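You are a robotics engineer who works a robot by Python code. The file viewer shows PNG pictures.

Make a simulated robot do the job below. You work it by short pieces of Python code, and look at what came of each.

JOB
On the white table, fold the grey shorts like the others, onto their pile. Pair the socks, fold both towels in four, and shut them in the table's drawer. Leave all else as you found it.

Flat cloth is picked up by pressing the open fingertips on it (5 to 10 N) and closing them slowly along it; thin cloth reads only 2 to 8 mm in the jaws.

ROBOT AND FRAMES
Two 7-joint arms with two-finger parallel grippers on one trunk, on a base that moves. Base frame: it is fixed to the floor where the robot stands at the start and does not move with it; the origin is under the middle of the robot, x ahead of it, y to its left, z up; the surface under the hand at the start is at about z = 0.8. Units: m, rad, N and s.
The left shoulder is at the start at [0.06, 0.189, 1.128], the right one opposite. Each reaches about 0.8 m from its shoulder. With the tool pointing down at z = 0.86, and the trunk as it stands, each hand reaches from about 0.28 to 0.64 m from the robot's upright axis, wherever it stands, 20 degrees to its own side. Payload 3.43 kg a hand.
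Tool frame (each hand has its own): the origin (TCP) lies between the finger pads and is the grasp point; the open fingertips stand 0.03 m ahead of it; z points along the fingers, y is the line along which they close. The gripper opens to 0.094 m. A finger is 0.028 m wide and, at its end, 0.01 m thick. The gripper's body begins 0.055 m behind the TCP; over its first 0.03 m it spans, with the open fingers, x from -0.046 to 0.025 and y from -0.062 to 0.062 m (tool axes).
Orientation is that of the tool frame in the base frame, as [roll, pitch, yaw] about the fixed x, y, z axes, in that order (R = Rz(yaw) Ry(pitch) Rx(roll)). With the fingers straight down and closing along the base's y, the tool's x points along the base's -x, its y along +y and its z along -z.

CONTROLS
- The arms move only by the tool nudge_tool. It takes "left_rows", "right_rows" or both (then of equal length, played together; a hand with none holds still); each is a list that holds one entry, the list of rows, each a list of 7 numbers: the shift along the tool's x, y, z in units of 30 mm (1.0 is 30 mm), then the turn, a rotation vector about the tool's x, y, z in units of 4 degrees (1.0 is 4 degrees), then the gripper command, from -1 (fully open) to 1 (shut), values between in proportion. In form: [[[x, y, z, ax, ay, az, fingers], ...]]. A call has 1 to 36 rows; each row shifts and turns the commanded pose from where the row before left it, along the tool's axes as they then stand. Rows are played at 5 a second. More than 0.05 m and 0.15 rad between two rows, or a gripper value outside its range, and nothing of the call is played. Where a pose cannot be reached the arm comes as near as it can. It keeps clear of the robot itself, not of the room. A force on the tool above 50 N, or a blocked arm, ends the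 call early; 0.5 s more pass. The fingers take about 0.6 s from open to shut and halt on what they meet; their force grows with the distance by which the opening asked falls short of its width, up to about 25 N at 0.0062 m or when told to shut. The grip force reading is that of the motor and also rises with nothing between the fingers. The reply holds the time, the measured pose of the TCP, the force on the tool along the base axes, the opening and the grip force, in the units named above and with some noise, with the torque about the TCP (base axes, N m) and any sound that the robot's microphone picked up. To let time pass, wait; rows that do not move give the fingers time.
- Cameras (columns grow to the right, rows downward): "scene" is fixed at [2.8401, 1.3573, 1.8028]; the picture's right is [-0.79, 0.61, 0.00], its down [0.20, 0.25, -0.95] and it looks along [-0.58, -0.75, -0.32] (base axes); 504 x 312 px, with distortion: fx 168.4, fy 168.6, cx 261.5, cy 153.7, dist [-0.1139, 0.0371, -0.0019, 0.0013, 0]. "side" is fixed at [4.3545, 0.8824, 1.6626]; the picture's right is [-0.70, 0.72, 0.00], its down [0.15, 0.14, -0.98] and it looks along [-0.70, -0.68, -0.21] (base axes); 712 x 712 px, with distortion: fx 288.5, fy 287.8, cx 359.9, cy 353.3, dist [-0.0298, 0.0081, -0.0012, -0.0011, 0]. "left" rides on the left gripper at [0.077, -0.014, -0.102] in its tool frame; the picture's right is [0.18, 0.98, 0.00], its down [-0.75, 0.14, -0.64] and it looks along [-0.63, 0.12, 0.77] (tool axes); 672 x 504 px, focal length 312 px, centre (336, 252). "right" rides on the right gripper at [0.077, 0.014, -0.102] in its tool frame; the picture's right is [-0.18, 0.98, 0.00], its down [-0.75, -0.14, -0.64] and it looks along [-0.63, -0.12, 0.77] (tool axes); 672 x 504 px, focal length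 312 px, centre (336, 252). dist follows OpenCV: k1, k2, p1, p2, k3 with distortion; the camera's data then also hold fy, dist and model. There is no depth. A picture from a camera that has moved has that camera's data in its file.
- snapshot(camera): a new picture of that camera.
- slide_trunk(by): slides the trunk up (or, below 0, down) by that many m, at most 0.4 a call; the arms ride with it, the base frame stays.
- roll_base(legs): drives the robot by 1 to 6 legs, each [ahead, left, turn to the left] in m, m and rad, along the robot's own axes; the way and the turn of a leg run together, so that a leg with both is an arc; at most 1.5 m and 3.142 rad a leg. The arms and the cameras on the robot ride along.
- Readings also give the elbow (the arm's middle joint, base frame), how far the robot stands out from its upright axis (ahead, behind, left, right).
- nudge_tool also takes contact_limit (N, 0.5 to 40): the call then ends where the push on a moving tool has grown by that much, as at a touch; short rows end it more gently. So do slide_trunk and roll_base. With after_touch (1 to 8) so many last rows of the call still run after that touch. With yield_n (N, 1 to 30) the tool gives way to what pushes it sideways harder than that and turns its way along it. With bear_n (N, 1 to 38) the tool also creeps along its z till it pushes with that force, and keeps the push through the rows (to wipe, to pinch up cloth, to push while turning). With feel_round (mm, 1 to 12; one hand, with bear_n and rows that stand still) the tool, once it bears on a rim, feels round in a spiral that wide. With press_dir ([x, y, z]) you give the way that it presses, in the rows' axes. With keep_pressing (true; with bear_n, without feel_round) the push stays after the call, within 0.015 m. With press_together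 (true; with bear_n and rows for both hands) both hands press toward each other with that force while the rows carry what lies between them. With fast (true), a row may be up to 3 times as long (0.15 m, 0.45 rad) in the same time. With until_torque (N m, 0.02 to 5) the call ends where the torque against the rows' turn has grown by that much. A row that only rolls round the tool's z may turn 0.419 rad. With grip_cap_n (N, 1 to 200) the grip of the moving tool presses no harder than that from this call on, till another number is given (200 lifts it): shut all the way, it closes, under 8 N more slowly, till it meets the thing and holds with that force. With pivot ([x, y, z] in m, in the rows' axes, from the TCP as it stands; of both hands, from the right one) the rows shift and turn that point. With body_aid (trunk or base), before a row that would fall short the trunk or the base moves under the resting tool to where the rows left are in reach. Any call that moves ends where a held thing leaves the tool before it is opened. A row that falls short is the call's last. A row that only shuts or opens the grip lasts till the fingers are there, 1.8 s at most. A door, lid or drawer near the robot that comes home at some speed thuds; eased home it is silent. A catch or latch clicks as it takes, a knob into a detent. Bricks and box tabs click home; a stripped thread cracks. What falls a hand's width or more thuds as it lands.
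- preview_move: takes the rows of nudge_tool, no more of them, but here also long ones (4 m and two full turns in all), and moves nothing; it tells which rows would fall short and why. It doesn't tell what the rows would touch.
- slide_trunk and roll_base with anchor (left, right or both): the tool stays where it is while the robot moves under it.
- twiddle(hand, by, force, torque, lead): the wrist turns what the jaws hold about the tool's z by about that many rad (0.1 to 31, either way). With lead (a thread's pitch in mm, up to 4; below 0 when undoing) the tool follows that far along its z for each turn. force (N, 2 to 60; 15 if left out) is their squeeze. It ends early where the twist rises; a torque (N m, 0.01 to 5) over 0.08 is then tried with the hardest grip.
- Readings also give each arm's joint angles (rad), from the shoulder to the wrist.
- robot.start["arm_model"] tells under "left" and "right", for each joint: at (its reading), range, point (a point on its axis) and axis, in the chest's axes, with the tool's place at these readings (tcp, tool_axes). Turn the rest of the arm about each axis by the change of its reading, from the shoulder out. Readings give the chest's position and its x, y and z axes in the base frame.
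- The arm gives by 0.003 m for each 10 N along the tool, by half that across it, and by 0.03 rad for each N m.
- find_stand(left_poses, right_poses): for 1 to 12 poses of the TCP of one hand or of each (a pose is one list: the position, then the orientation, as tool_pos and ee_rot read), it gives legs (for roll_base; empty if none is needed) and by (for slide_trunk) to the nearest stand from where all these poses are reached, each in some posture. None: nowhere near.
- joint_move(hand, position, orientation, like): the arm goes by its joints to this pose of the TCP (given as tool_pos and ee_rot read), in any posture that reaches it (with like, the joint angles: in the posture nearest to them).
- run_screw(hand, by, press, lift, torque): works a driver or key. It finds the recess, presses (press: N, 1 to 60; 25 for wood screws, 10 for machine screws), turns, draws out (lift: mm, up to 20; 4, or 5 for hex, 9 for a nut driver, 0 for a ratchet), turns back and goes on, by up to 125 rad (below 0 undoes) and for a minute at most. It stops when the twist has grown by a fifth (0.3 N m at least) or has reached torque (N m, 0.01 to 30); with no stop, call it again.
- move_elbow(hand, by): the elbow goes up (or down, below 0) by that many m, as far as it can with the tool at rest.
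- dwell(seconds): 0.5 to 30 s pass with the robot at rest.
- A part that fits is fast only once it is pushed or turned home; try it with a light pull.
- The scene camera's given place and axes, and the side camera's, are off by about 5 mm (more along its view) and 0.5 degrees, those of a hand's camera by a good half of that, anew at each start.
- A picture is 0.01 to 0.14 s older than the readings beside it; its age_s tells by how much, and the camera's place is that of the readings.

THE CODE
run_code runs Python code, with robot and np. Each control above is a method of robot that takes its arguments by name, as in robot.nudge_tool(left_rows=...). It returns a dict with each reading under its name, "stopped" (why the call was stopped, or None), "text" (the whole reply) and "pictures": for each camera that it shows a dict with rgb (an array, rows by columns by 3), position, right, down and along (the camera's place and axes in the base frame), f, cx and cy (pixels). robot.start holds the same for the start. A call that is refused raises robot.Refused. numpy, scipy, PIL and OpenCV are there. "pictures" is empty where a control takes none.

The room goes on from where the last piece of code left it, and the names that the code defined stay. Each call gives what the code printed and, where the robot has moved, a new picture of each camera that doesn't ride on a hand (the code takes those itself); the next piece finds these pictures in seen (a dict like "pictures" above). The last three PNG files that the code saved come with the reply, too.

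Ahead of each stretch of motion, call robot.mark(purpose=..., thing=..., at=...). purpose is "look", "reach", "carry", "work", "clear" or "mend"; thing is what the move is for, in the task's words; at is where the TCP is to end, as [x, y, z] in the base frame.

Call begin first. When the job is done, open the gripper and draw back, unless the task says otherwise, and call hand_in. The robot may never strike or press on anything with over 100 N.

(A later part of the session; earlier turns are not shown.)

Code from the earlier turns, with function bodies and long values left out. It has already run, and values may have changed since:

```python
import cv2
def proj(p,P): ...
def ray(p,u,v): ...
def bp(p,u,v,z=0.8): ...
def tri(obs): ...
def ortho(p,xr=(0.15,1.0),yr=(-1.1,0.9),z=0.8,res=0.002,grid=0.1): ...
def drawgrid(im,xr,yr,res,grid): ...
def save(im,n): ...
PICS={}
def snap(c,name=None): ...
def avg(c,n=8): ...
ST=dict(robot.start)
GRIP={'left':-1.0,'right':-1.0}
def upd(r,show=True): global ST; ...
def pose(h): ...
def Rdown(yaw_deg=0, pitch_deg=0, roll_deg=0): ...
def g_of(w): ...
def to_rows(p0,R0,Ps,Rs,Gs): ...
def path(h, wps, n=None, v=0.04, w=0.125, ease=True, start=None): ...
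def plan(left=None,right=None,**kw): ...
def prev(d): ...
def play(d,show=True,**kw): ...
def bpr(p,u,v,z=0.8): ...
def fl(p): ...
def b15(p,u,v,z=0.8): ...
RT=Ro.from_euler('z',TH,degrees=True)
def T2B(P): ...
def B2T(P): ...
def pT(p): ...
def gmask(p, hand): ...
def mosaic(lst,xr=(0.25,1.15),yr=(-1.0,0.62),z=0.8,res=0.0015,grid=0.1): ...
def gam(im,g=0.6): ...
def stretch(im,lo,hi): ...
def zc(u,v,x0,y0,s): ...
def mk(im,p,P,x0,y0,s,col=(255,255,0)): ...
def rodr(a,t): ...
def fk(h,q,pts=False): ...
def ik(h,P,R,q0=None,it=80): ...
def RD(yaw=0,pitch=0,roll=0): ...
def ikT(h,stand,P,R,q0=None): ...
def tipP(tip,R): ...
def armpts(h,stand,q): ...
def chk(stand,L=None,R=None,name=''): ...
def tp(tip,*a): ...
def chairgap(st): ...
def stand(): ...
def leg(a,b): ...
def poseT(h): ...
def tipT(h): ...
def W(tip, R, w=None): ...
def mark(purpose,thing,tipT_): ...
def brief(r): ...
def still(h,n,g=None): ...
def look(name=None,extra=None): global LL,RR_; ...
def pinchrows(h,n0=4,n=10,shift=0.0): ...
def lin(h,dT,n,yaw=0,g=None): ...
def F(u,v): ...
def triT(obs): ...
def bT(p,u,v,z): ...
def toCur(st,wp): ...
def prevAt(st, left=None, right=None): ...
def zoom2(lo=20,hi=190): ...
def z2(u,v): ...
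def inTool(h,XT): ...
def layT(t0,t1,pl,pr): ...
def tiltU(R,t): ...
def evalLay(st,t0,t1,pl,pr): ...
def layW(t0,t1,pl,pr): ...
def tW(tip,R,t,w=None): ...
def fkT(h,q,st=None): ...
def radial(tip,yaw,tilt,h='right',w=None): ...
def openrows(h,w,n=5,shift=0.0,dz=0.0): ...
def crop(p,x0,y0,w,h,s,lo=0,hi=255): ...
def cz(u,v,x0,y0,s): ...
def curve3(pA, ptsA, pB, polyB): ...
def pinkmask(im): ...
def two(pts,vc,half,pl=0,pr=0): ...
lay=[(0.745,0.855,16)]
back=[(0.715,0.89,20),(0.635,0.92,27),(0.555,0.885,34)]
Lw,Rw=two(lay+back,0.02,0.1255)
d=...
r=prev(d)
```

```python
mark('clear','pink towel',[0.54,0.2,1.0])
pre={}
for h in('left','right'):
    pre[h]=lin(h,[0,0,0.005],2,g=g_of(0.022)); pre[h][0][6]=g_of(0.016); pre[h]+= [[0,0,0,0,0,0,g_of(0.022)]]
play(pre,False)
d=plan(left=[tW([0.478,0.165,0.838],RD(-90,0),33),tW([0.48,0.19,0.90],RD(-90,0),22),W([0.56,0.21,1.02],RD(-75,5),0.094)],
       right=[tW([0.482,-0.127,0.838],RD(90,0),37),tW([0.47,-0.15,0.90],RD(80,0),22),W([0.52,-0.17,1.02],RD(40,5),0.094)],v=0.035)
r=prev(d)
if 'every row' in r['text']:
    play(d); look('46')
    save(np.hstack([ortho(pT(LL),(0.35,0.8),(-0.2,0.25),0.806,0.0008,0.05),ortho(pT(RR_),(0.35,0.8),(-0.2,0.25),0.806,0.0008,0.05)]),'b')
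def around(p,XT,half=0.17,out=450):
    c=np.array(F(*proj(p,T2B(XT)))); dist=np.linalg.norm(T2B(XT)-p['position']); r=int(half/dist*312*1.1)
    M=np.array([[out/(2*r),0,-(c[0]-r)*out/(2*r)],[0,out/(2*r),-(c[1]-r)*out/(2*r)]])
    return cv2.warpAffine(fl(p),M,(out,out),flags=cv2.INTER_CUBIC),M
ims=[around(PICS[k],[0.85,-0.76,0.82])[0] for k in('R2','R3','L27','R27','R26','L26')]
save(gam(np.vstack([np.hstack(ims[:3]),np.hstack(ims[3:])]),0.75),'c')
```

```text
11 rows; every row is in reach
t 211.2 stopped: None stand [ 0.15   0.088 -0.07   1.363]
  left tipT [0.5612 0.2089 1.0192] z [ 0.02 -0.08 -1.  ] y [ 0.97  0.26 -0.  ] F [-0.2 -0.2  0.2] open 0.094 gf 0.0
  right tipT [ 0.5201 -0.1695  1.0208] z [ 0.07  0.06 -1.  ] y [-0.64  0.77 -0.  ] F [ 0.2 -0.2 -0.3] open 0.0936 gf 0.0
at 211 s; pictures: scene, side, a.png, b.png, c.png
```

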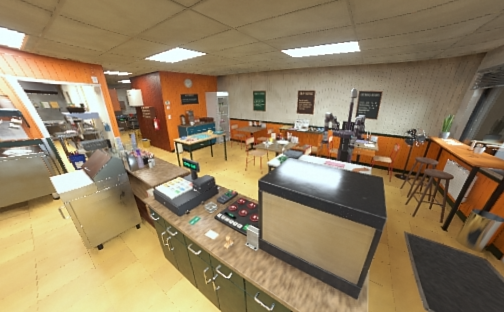

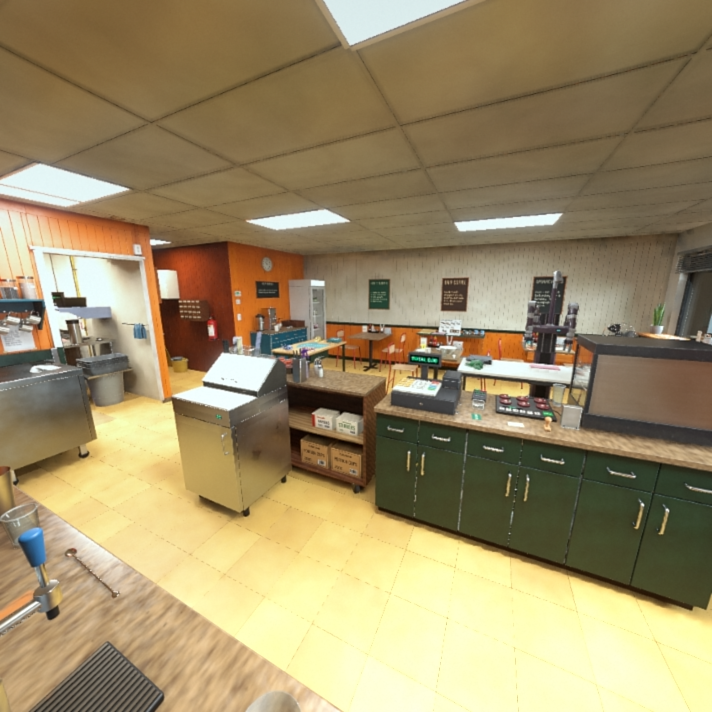

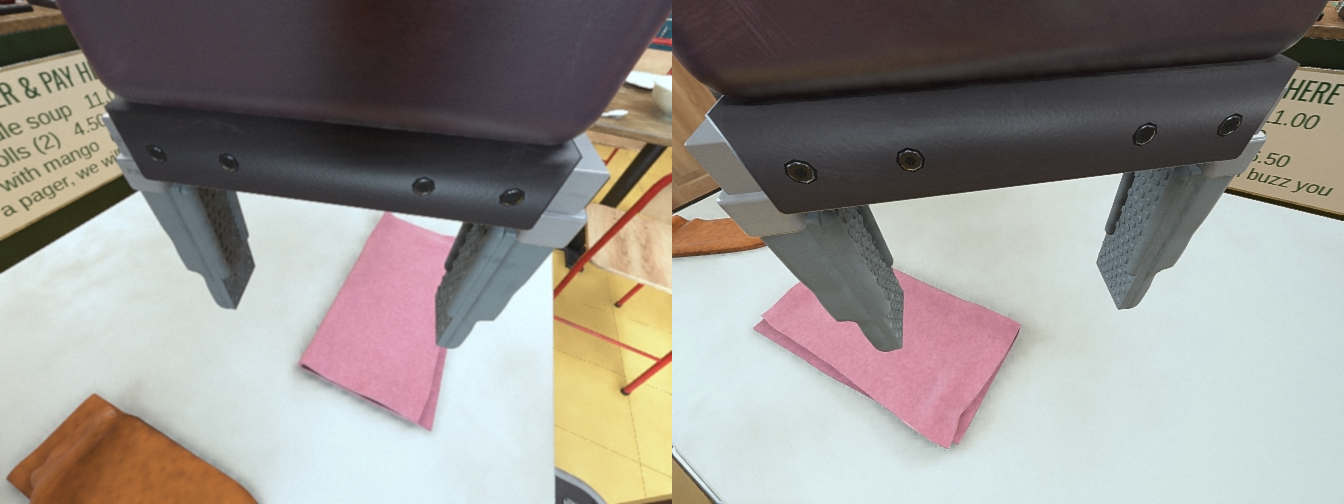

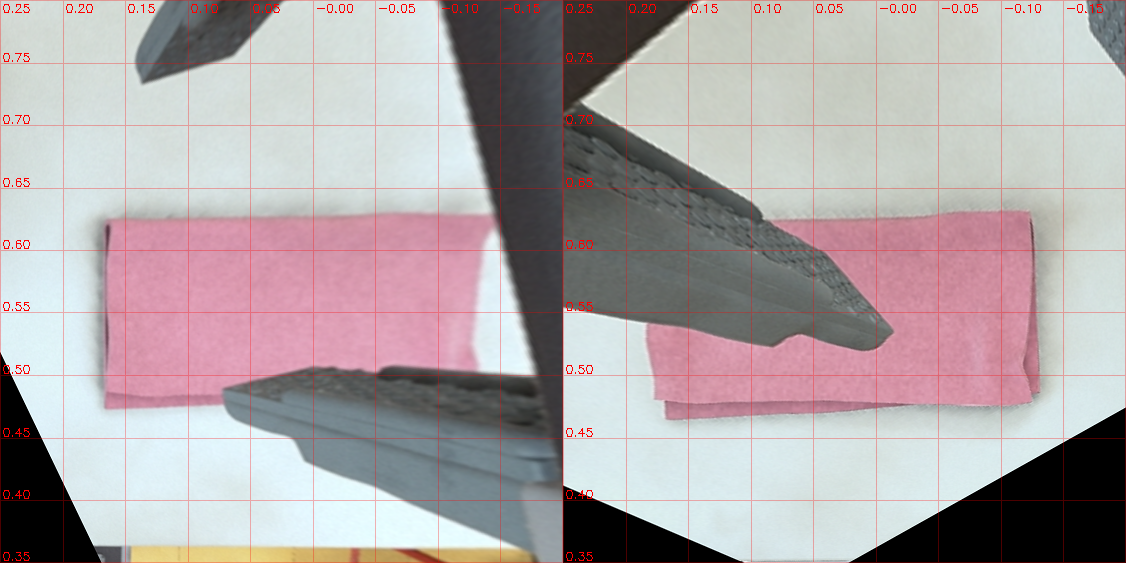

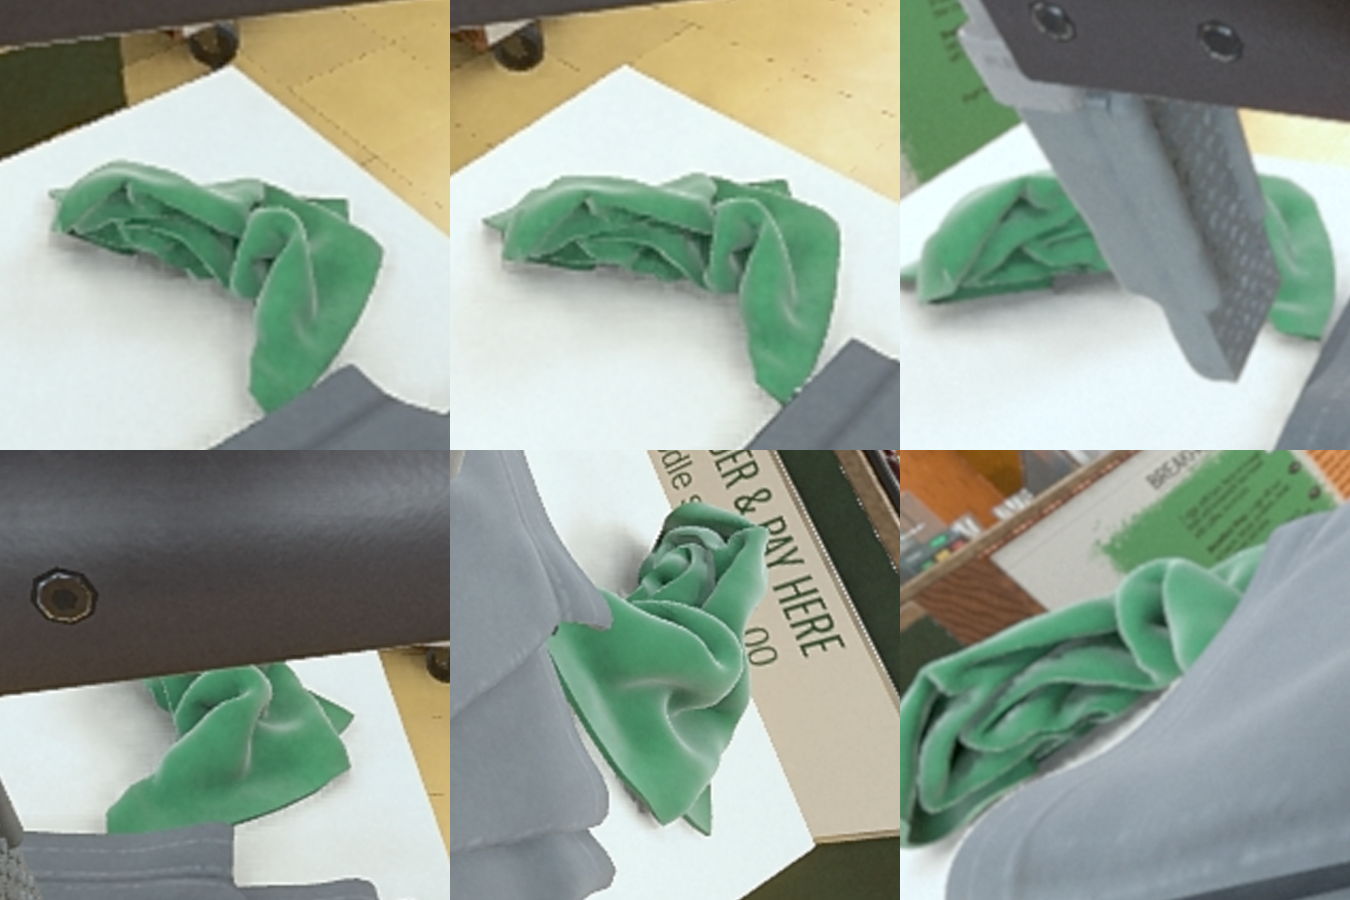

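```python
mark('reach','green towel',[0.69,-0.69,0.805])
stG=(0.245,-0.275,-20,stand()[3]); print(chairgap(stG))
prevAt(stG,None,[W([0.68,-0.64,0.96],RD(-80,8)),W([0.69,-0.69,0.805],RD(-80,10))])
prevAt(stG,None,[W([0.68,-0.64,0.96],RD(-20,8)),W([0.69,-0.69,0.805],RD(-20,5))])
upd(robot.roll_base(legs=[leg(stand(),stG)]))
look('47')
```

```text
[-0.005 -0.364]
(0.245, -0.275, -20, np.float64(1.3629)) every row is in reach
(0.245, -0.275, -20, np.float64(1.3629)) right hand would fall short: row 1, 2 (row 1: joint 5 at its end (1 is at the shoulder); short by 0.052 m and 0.192 rad; another posture of the arm reaches the last pose; )
t 214.1 stopped: None stand [  0.242  -0.277 -20.513   1.365]
  left tipT [ 0.6697 -0.3076  1.0193] z [-0.01 -0.08 -1.  ] y [ 1.   -0.09 -0.  ] F [-0.1 -0.1  0.1] open 0.094 gf 0.0
  right tipT [ 0.4986 -0.648   1.0202] z [ 0.08  0.03 -1.  ] y [-0.33  0.94 -0.  ] F [ 0.1 -0.3 -0.1] open 0.0936 gf 0.2
at 214 s; pictures: scene, side, a.png
```

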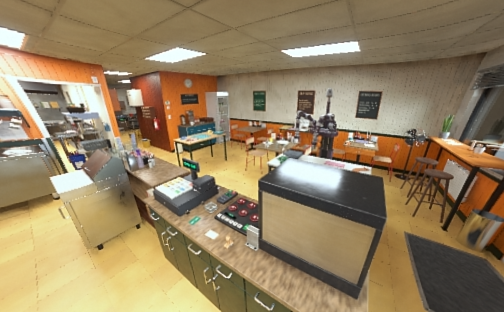

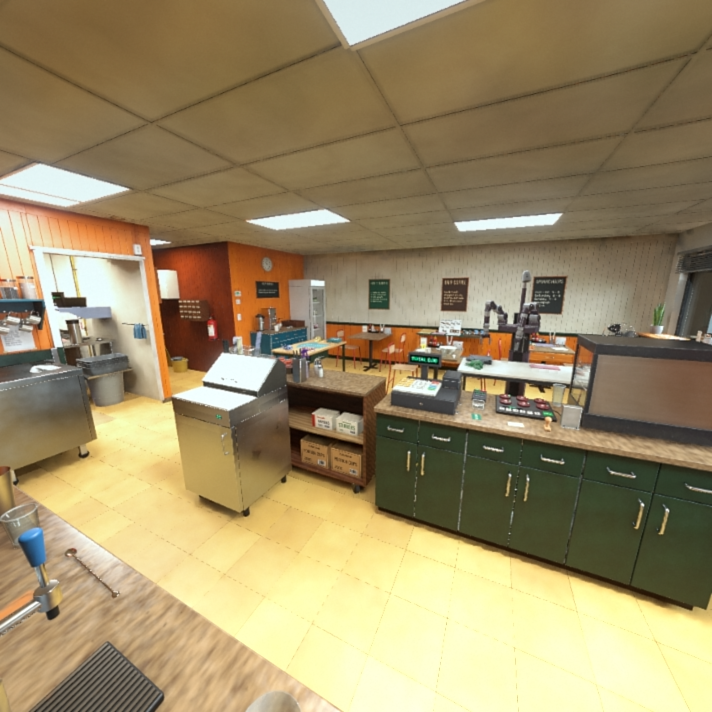

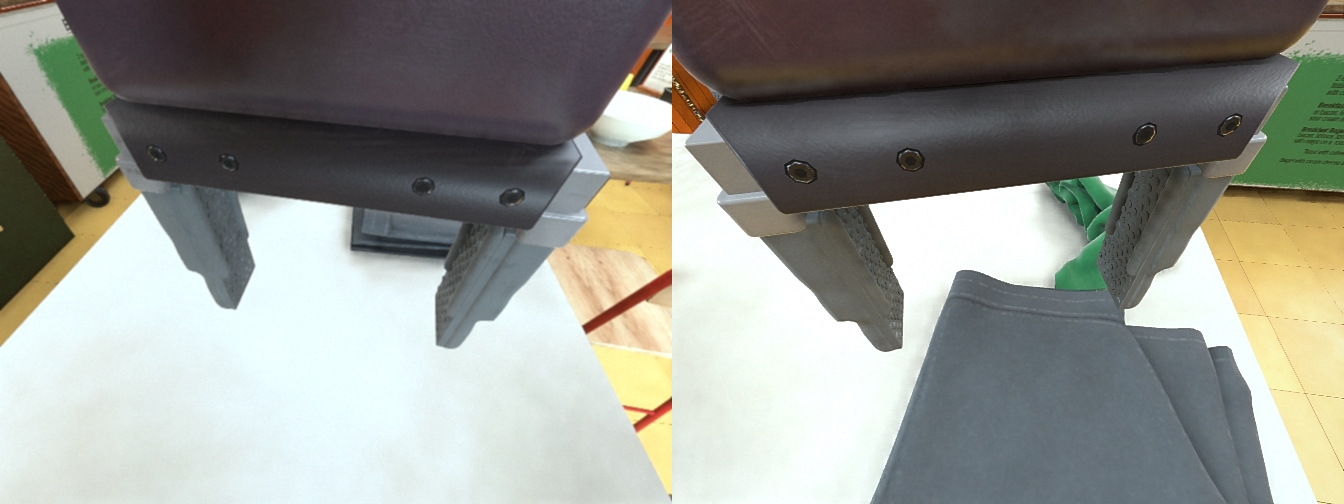

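```python
print(ST['right_joint angles'],ST['left_joint angles'])
d=plan(right=[W([0.70,-0.675,0.93],RD(-75,8),0.06)]); r=prev(d)
if 'every row' in r['text']:
    play(d); look('48'); print(ST['right_joint angles'])
    R48=avg('right',3); save(gam(crop(R48,120,190,440,314,2.5),0.8),'b')
    save(ortho(pT(R48),(0.6,0.9),(-0.92,-0.6),0.803,0.0005,0.05),'c')
```

```text
[0.271, 0.881, 0.093, 2.178, -0.85, -0.096, -0.119] [-0.136, 0.457, 0.941, 1.426, -2.861, -0.295, 1.703]
15 rows; right hand would fall short: row 6, 7, 8, 9 (row 6: the arm can't take that pose from this posture; short by 0.007 m and 0.052 rad; another posture of the arm reaches the last pose; with body_aid the robot looks for a place from which the rows are in reach)
at 214 s; pictures: scene, side
```

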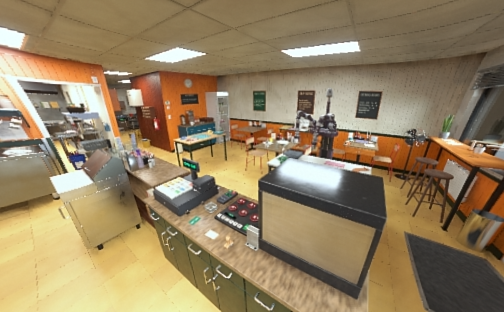

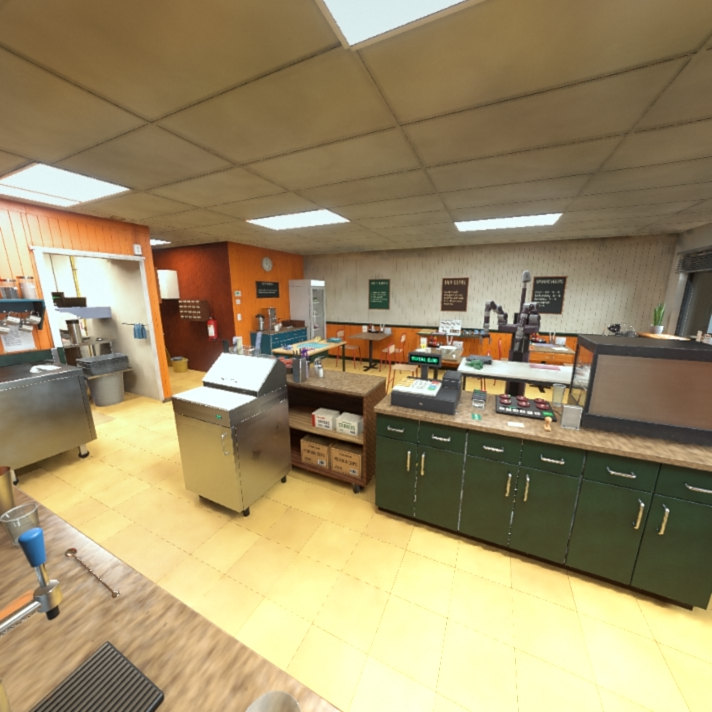

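```python
def jmove(h,wp,q0=None,show=True):
    best=None
    for q7 in (0,-1.5,1.5):
        qq=np.array([0,0.8,0.3,1.5,0,0.5,q7]) if q0 is None else np.array(q0,float)
        q,e=ikT(h,stand(),B2T(wp[0]),RT.inv()*wp[1],qq)
        c=e*1000+abs(q[4])
        if best is None or c<best[0]: best=(c,q,e)
    print('like',best[1].round(2),round(best[2],4))
    r=upd(robot.joint_move(hand=h,position=[float(x) for x in wp[0]],orientation=[float(x) for x in wp[1].as_euler('xyz')],like=[float(x) for x in best[1]]),show)
    print(ST[h+'_joint angles']); return r
jmove('right',W([0.70,-0.675,0.93],RD(-75,8)))
look('48')
R48=avg('right',3); save(gam(crop(R48,120,190,440,314,2.5),0.8),'b')
save(ortho(pT(R48),(0.6,0.9),(-0.92,-0.6),0.803,0.0005,0.05),'c')
```

```text
like [-0.01  1.34  0.21  1.01 -0.24  0.51  1.17] 0.0
t 216.7 stopped: None stand [  0.243  -0.276 -20.513   1.365]
  left tipT [ 0.6696 -0.3059  1.0194] z [-0.01 -0.09 -1.  ] y [ 1.   -0.09 -0.  ] F [-0.  -0.1  0.3] open 0.094 gf 0.1
  right tipT [ 0.7002 -0.6747  0.9301] z [ 0.03 -0.13 -0.99] y [ 0.97  0.26 -0.  ] F [ 0.1 -0.3 -0.2] open 0.0936 gf 0.1
[-0.003, 1.414, 0.026, 1.15, -0.241, 0.485, 1.162]
at 217 s; pictures: scene, side, a.png, b.png, c.png
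```

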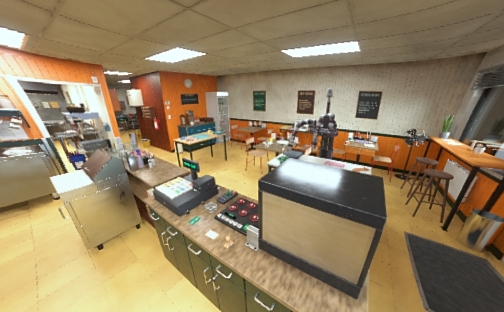

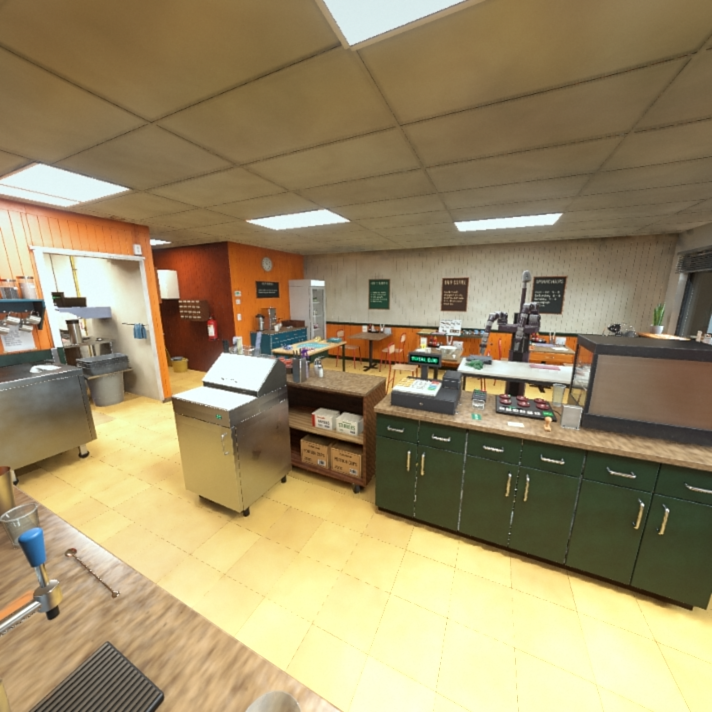

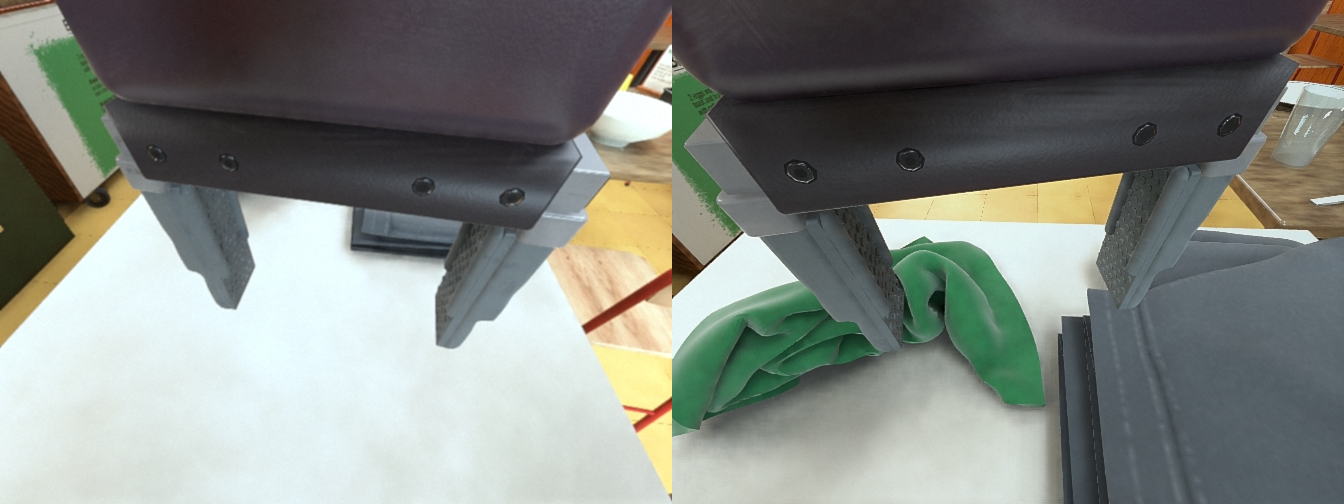

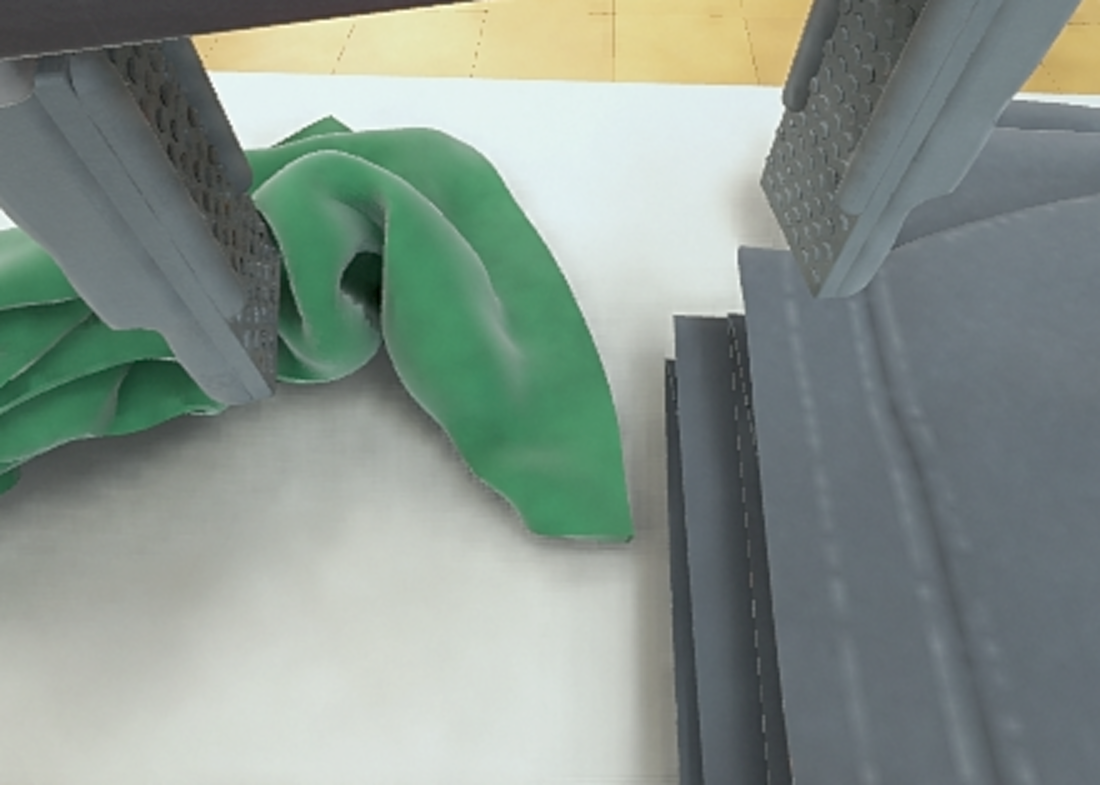

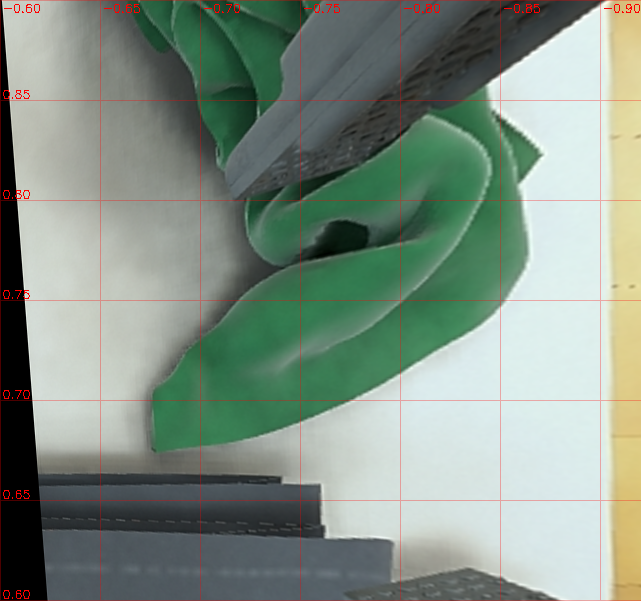

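```python
R48=avg('right',10)
a=gam(crop(R48,300,340,100,80,9),0.7)
b=gam(crop(PICS['R26'],455,230,110,140,720/140),0.7)
save(np.hstack([a,b]),'a')
a=gam(crop(PICS['R27'],240,180,130,100,7),0.7)
b=gam(crop(PICS['R24'],260,370,130,100,7),0.7)
save(np.hstack([a,b]),'b')
a=gam(crop(PICS['L27'],215,210,90,90,8),0.7)
b=gam(crop(PICS['L15'],510,370,160,134,720/134),0.7)
save(np.hstack([a,b]),'c')
```

```text
at 217 s; pictures: a.png, b.png, c.png
```

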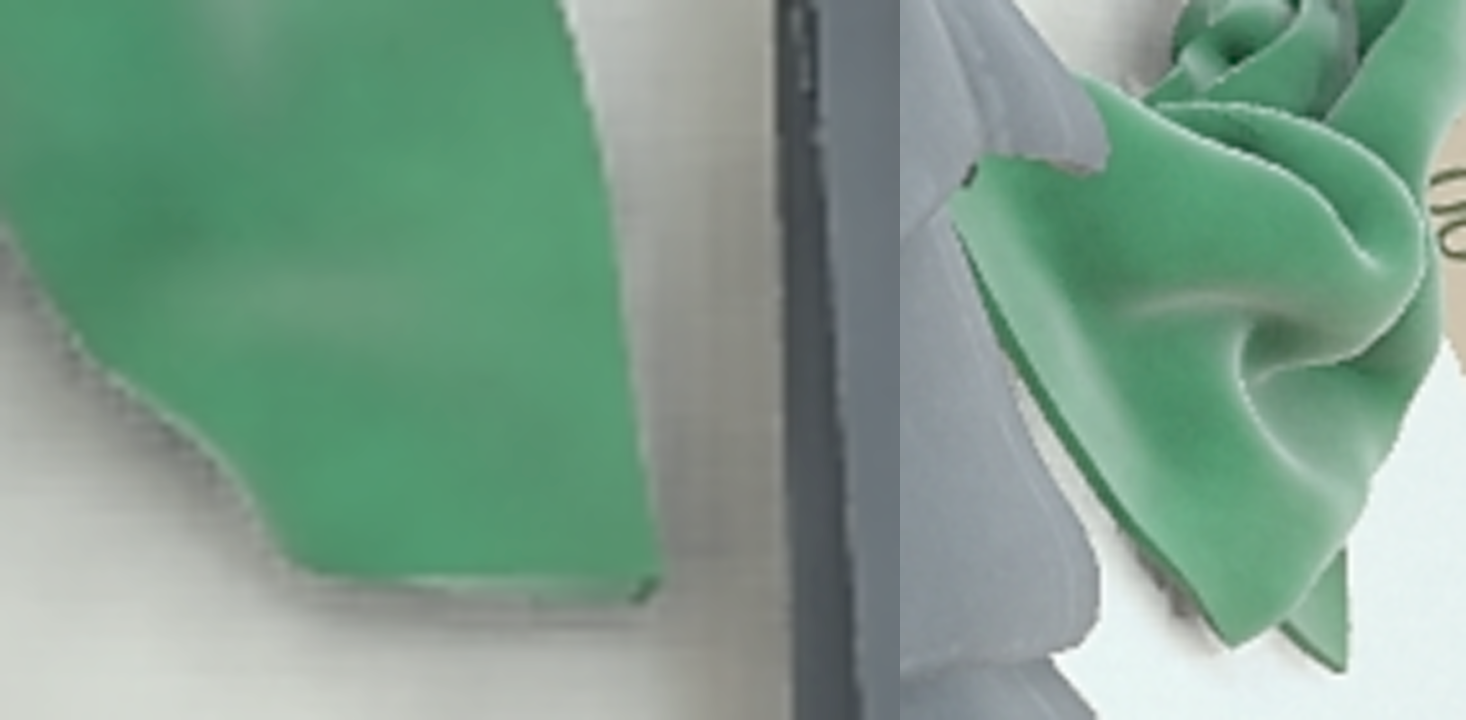

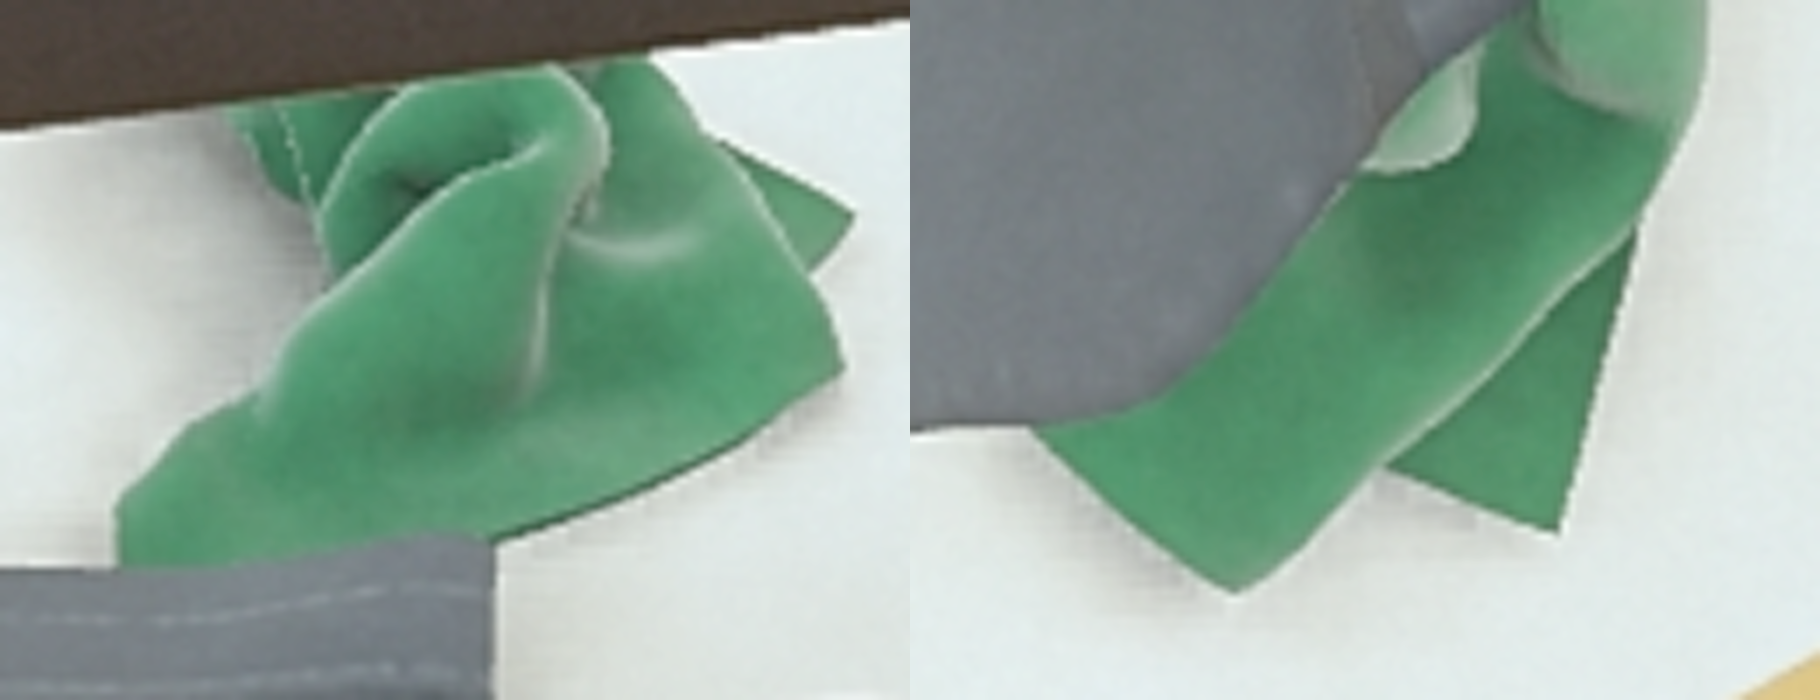

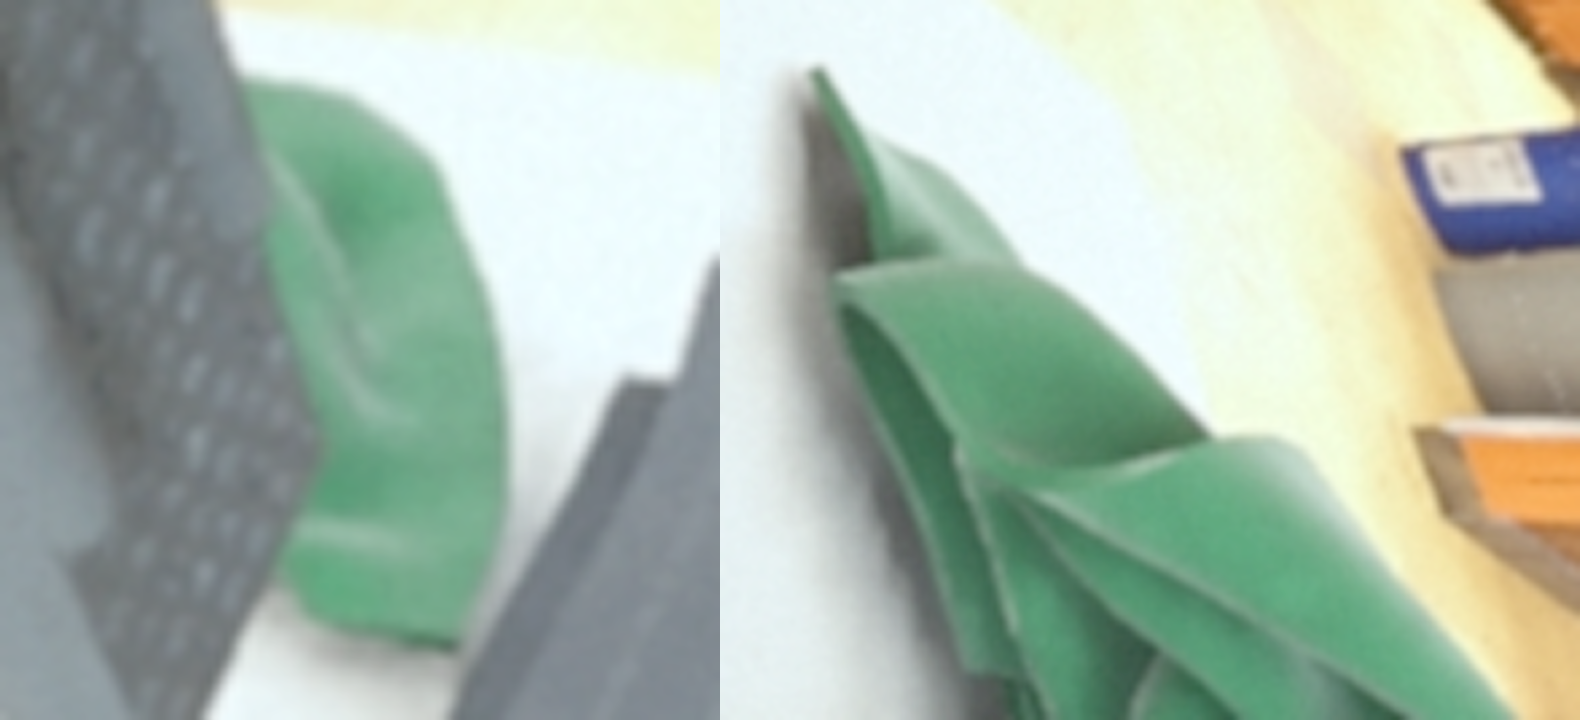

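```python
Rq=RD(0,6)
d=plan(right=[W([0.69,-0.698,0.885],RD(-15,6),0.04),W([0.69,-0.701,0.811],Rq,0.038)],v=0.025)
r=prev(d)
if 'every row' in r['text']:
    play(d); look('49')
```

```text
13 rows; every row is in reach
t 219.8 stopped: None stand [  0.243  -0.276 -20.513   1.365]
  left tipT [ 0.6695 -0.3062  1.0195] z [-0.01 -0.09 -1.  ] y [ 1.   -0.09 -0.  ] F [-0.1 -0.2  0.1] open 0.094 gf 0.0
  right tipT [ 0.6899 -0.7017  0.8107] z [ 0.1  -0.01 -0.99] y [ 0.    1.   -0.01] F [ 0.1 -0.1 -0.4] open 0.0396 gf 0.0
at 220 s; pictures: scene, side, a.png
```

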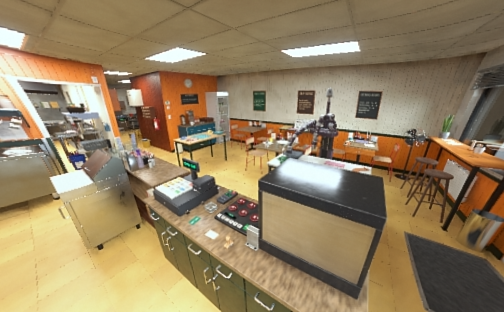

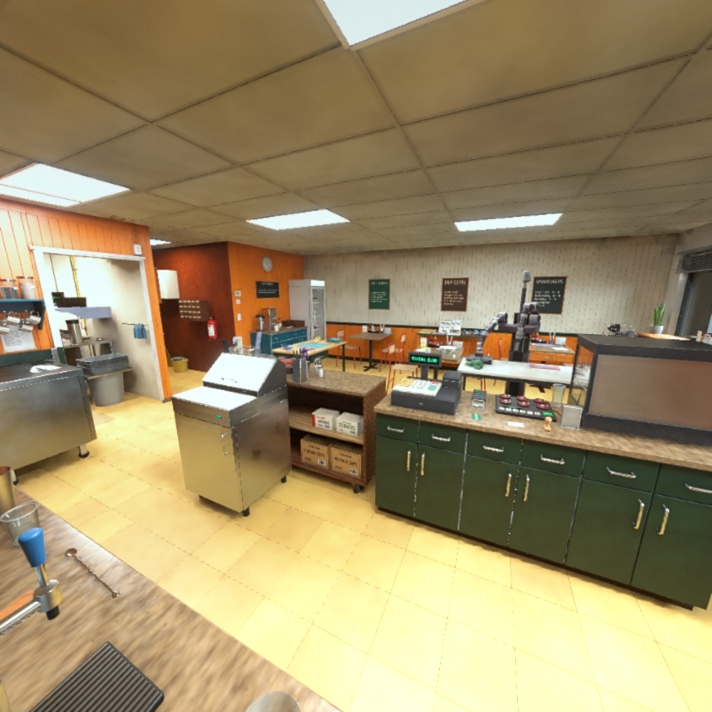

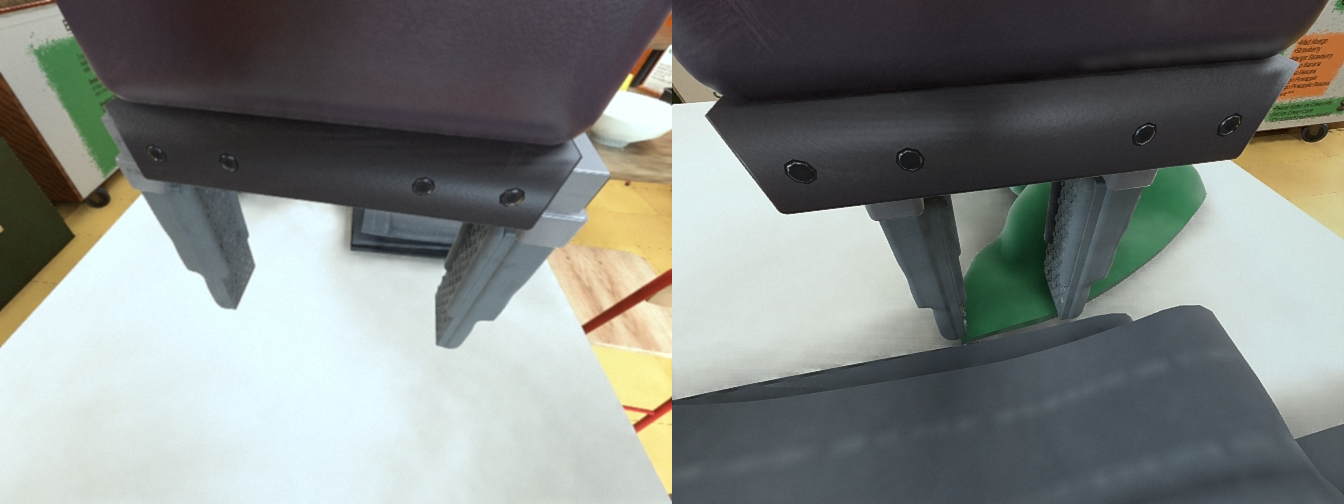

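```python
print([bT(RR_,290,344,z) for z in (0.802,0.806,0.81)],triT([(RR_,291,343),(R48,372,405)]))
rows=lin('right',[0,-0.008,0.0],2)
play({'right':rows},False)
play({'right':pinchrows('right',5,7,-0.012)},bear_n=6)
look('50'); save(gam(crop(RR_,240,250,200,130,5),0.7),'b')
```

```text
[array([ 0.6757, -0.6772,  0.802 ]), array([ 0.6734, -0.6774,  0.806 ]), array([ 0.6711, -0.6777,  0.81  ])] (array([ 0.6751, -0.6773,  0.8031]), np.float64(1.1))
t 222.9 stopped: stopped in row 6 (right hand): the arm was blocked (upper arm on the robot's body); the commanded pose is now the measured one stand [  0.242  -0.276 -20.513   1.365]
  left tipT [ 0.6692 -0.306   1.0195] z [-0.01 -0.09 -1.  ] y [ 1.   -0.09 -0.  ] F [-0.1 -0.3  0.3] open 0.094 gf 0.0
  right tipT [ 0.6929 -0.7108  0.8064] z [ 0.1  -0.   -0.99] y [ 0.  1. -0.] F [-0.3 -0.4  3. ] open 0.0324 gf 0.1
at 223 s; hardest press of base, trunk or arm so far: 43 N; pictures: scene, side, a.png, b.png
```

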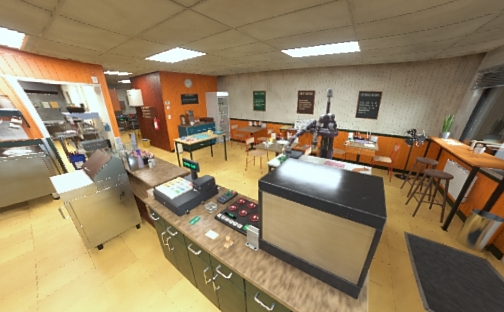

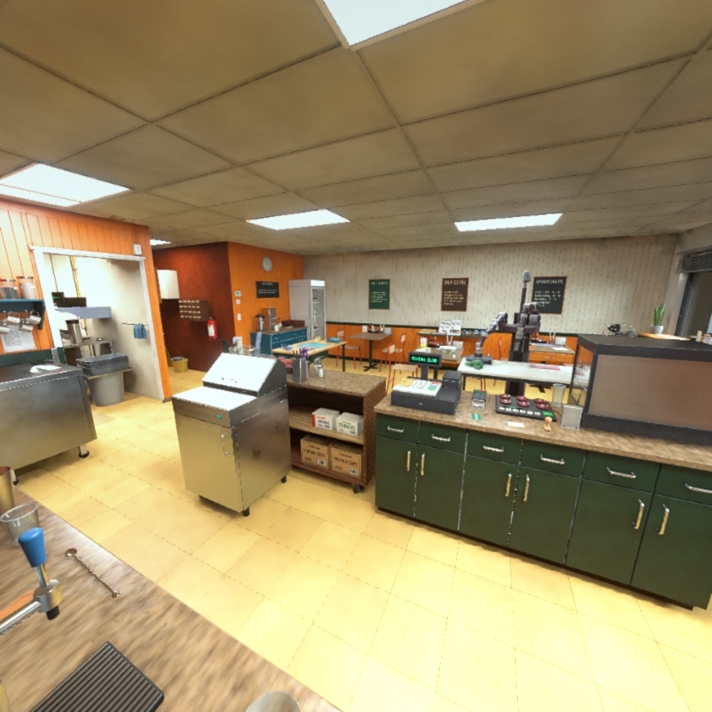

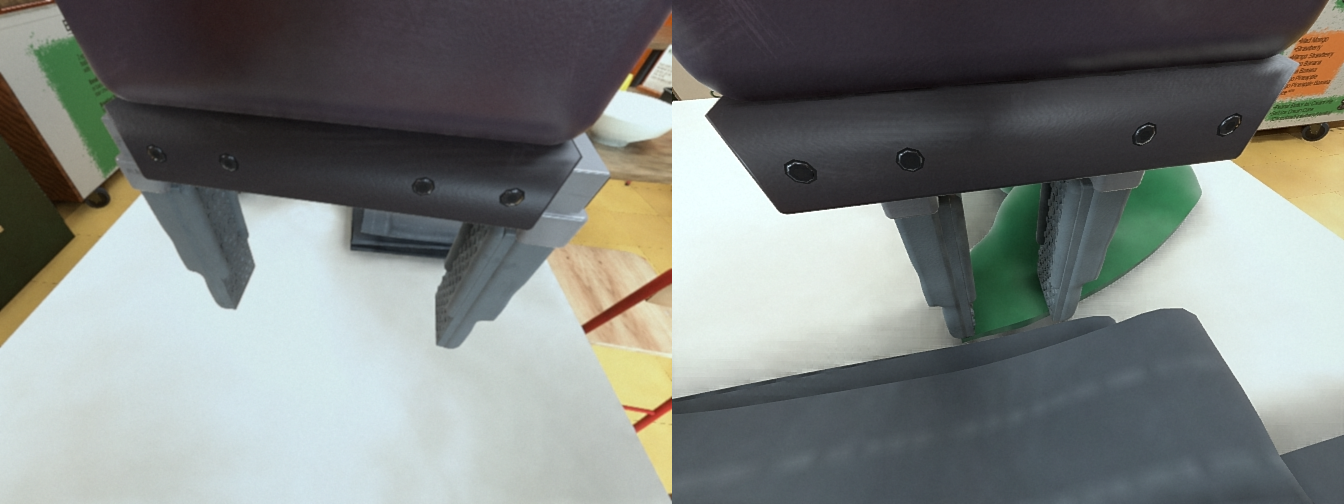

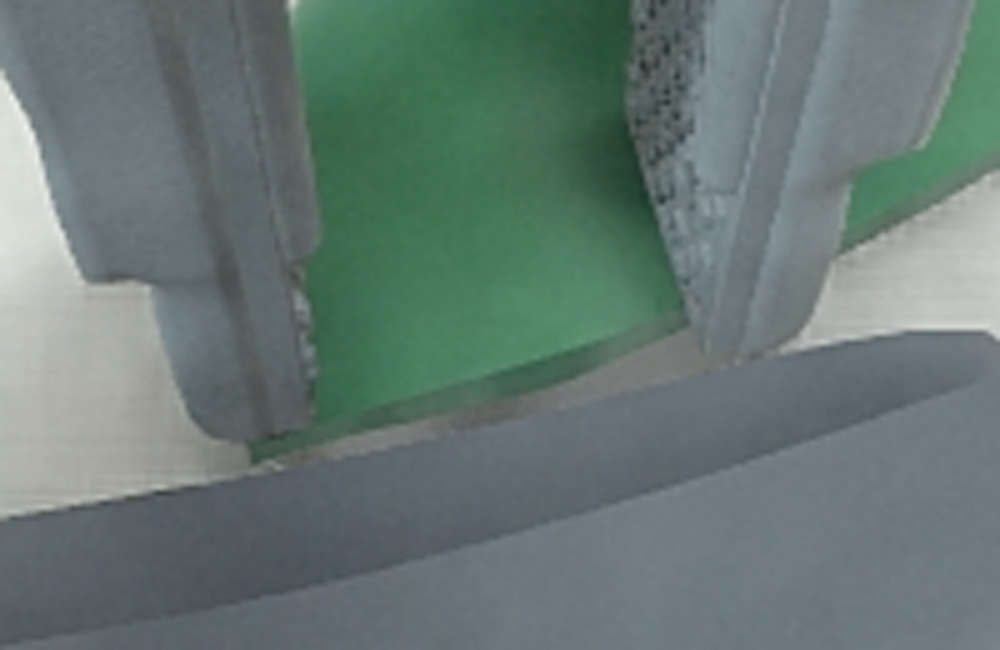

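```python
print(ST['right_joint angles'])
mark('mend','green towel',[0.692,-0.71,0.805])
GRIP['right']=g_of(0.0324)
r=upd(robot.slide_trunk(by=-0.13,anchor='right')); print(ST['right_joint angles'])
look('51'); save(gam(crop(RR_,240,250,200,130,5),0.7),'b')
```

```text
[0.138, 2.072, -0.166, 0.433, 0.072, 0.712, -0.548]
t 226.3 stopped: None stand [  0.242  -0.276 -20.513   1.284]
  left tipT [ 0.6695 -0.3062  0.9223] z [-0.01 -0.09 -1.  ] y [ 1.   -0.09 -0.  ] F [-0.2 -0.3  0.4] open 0.094 gf 0.0
  right tipT [ 0.6923 -0.7104  0.8077] z [ 0.1  -0.   -0.99] y [ 0.  1. -0.] F [ 0.2 -0.4  0.2] open 0.0326 gf 0.1
[0.138, 1.628, -0.124, 1.058, 0.099, 0.489, -0.579]
at 226 s; hardest press of base, trunk or arm so far: 43 N; pictures: scene, side, a.png, b.png
```

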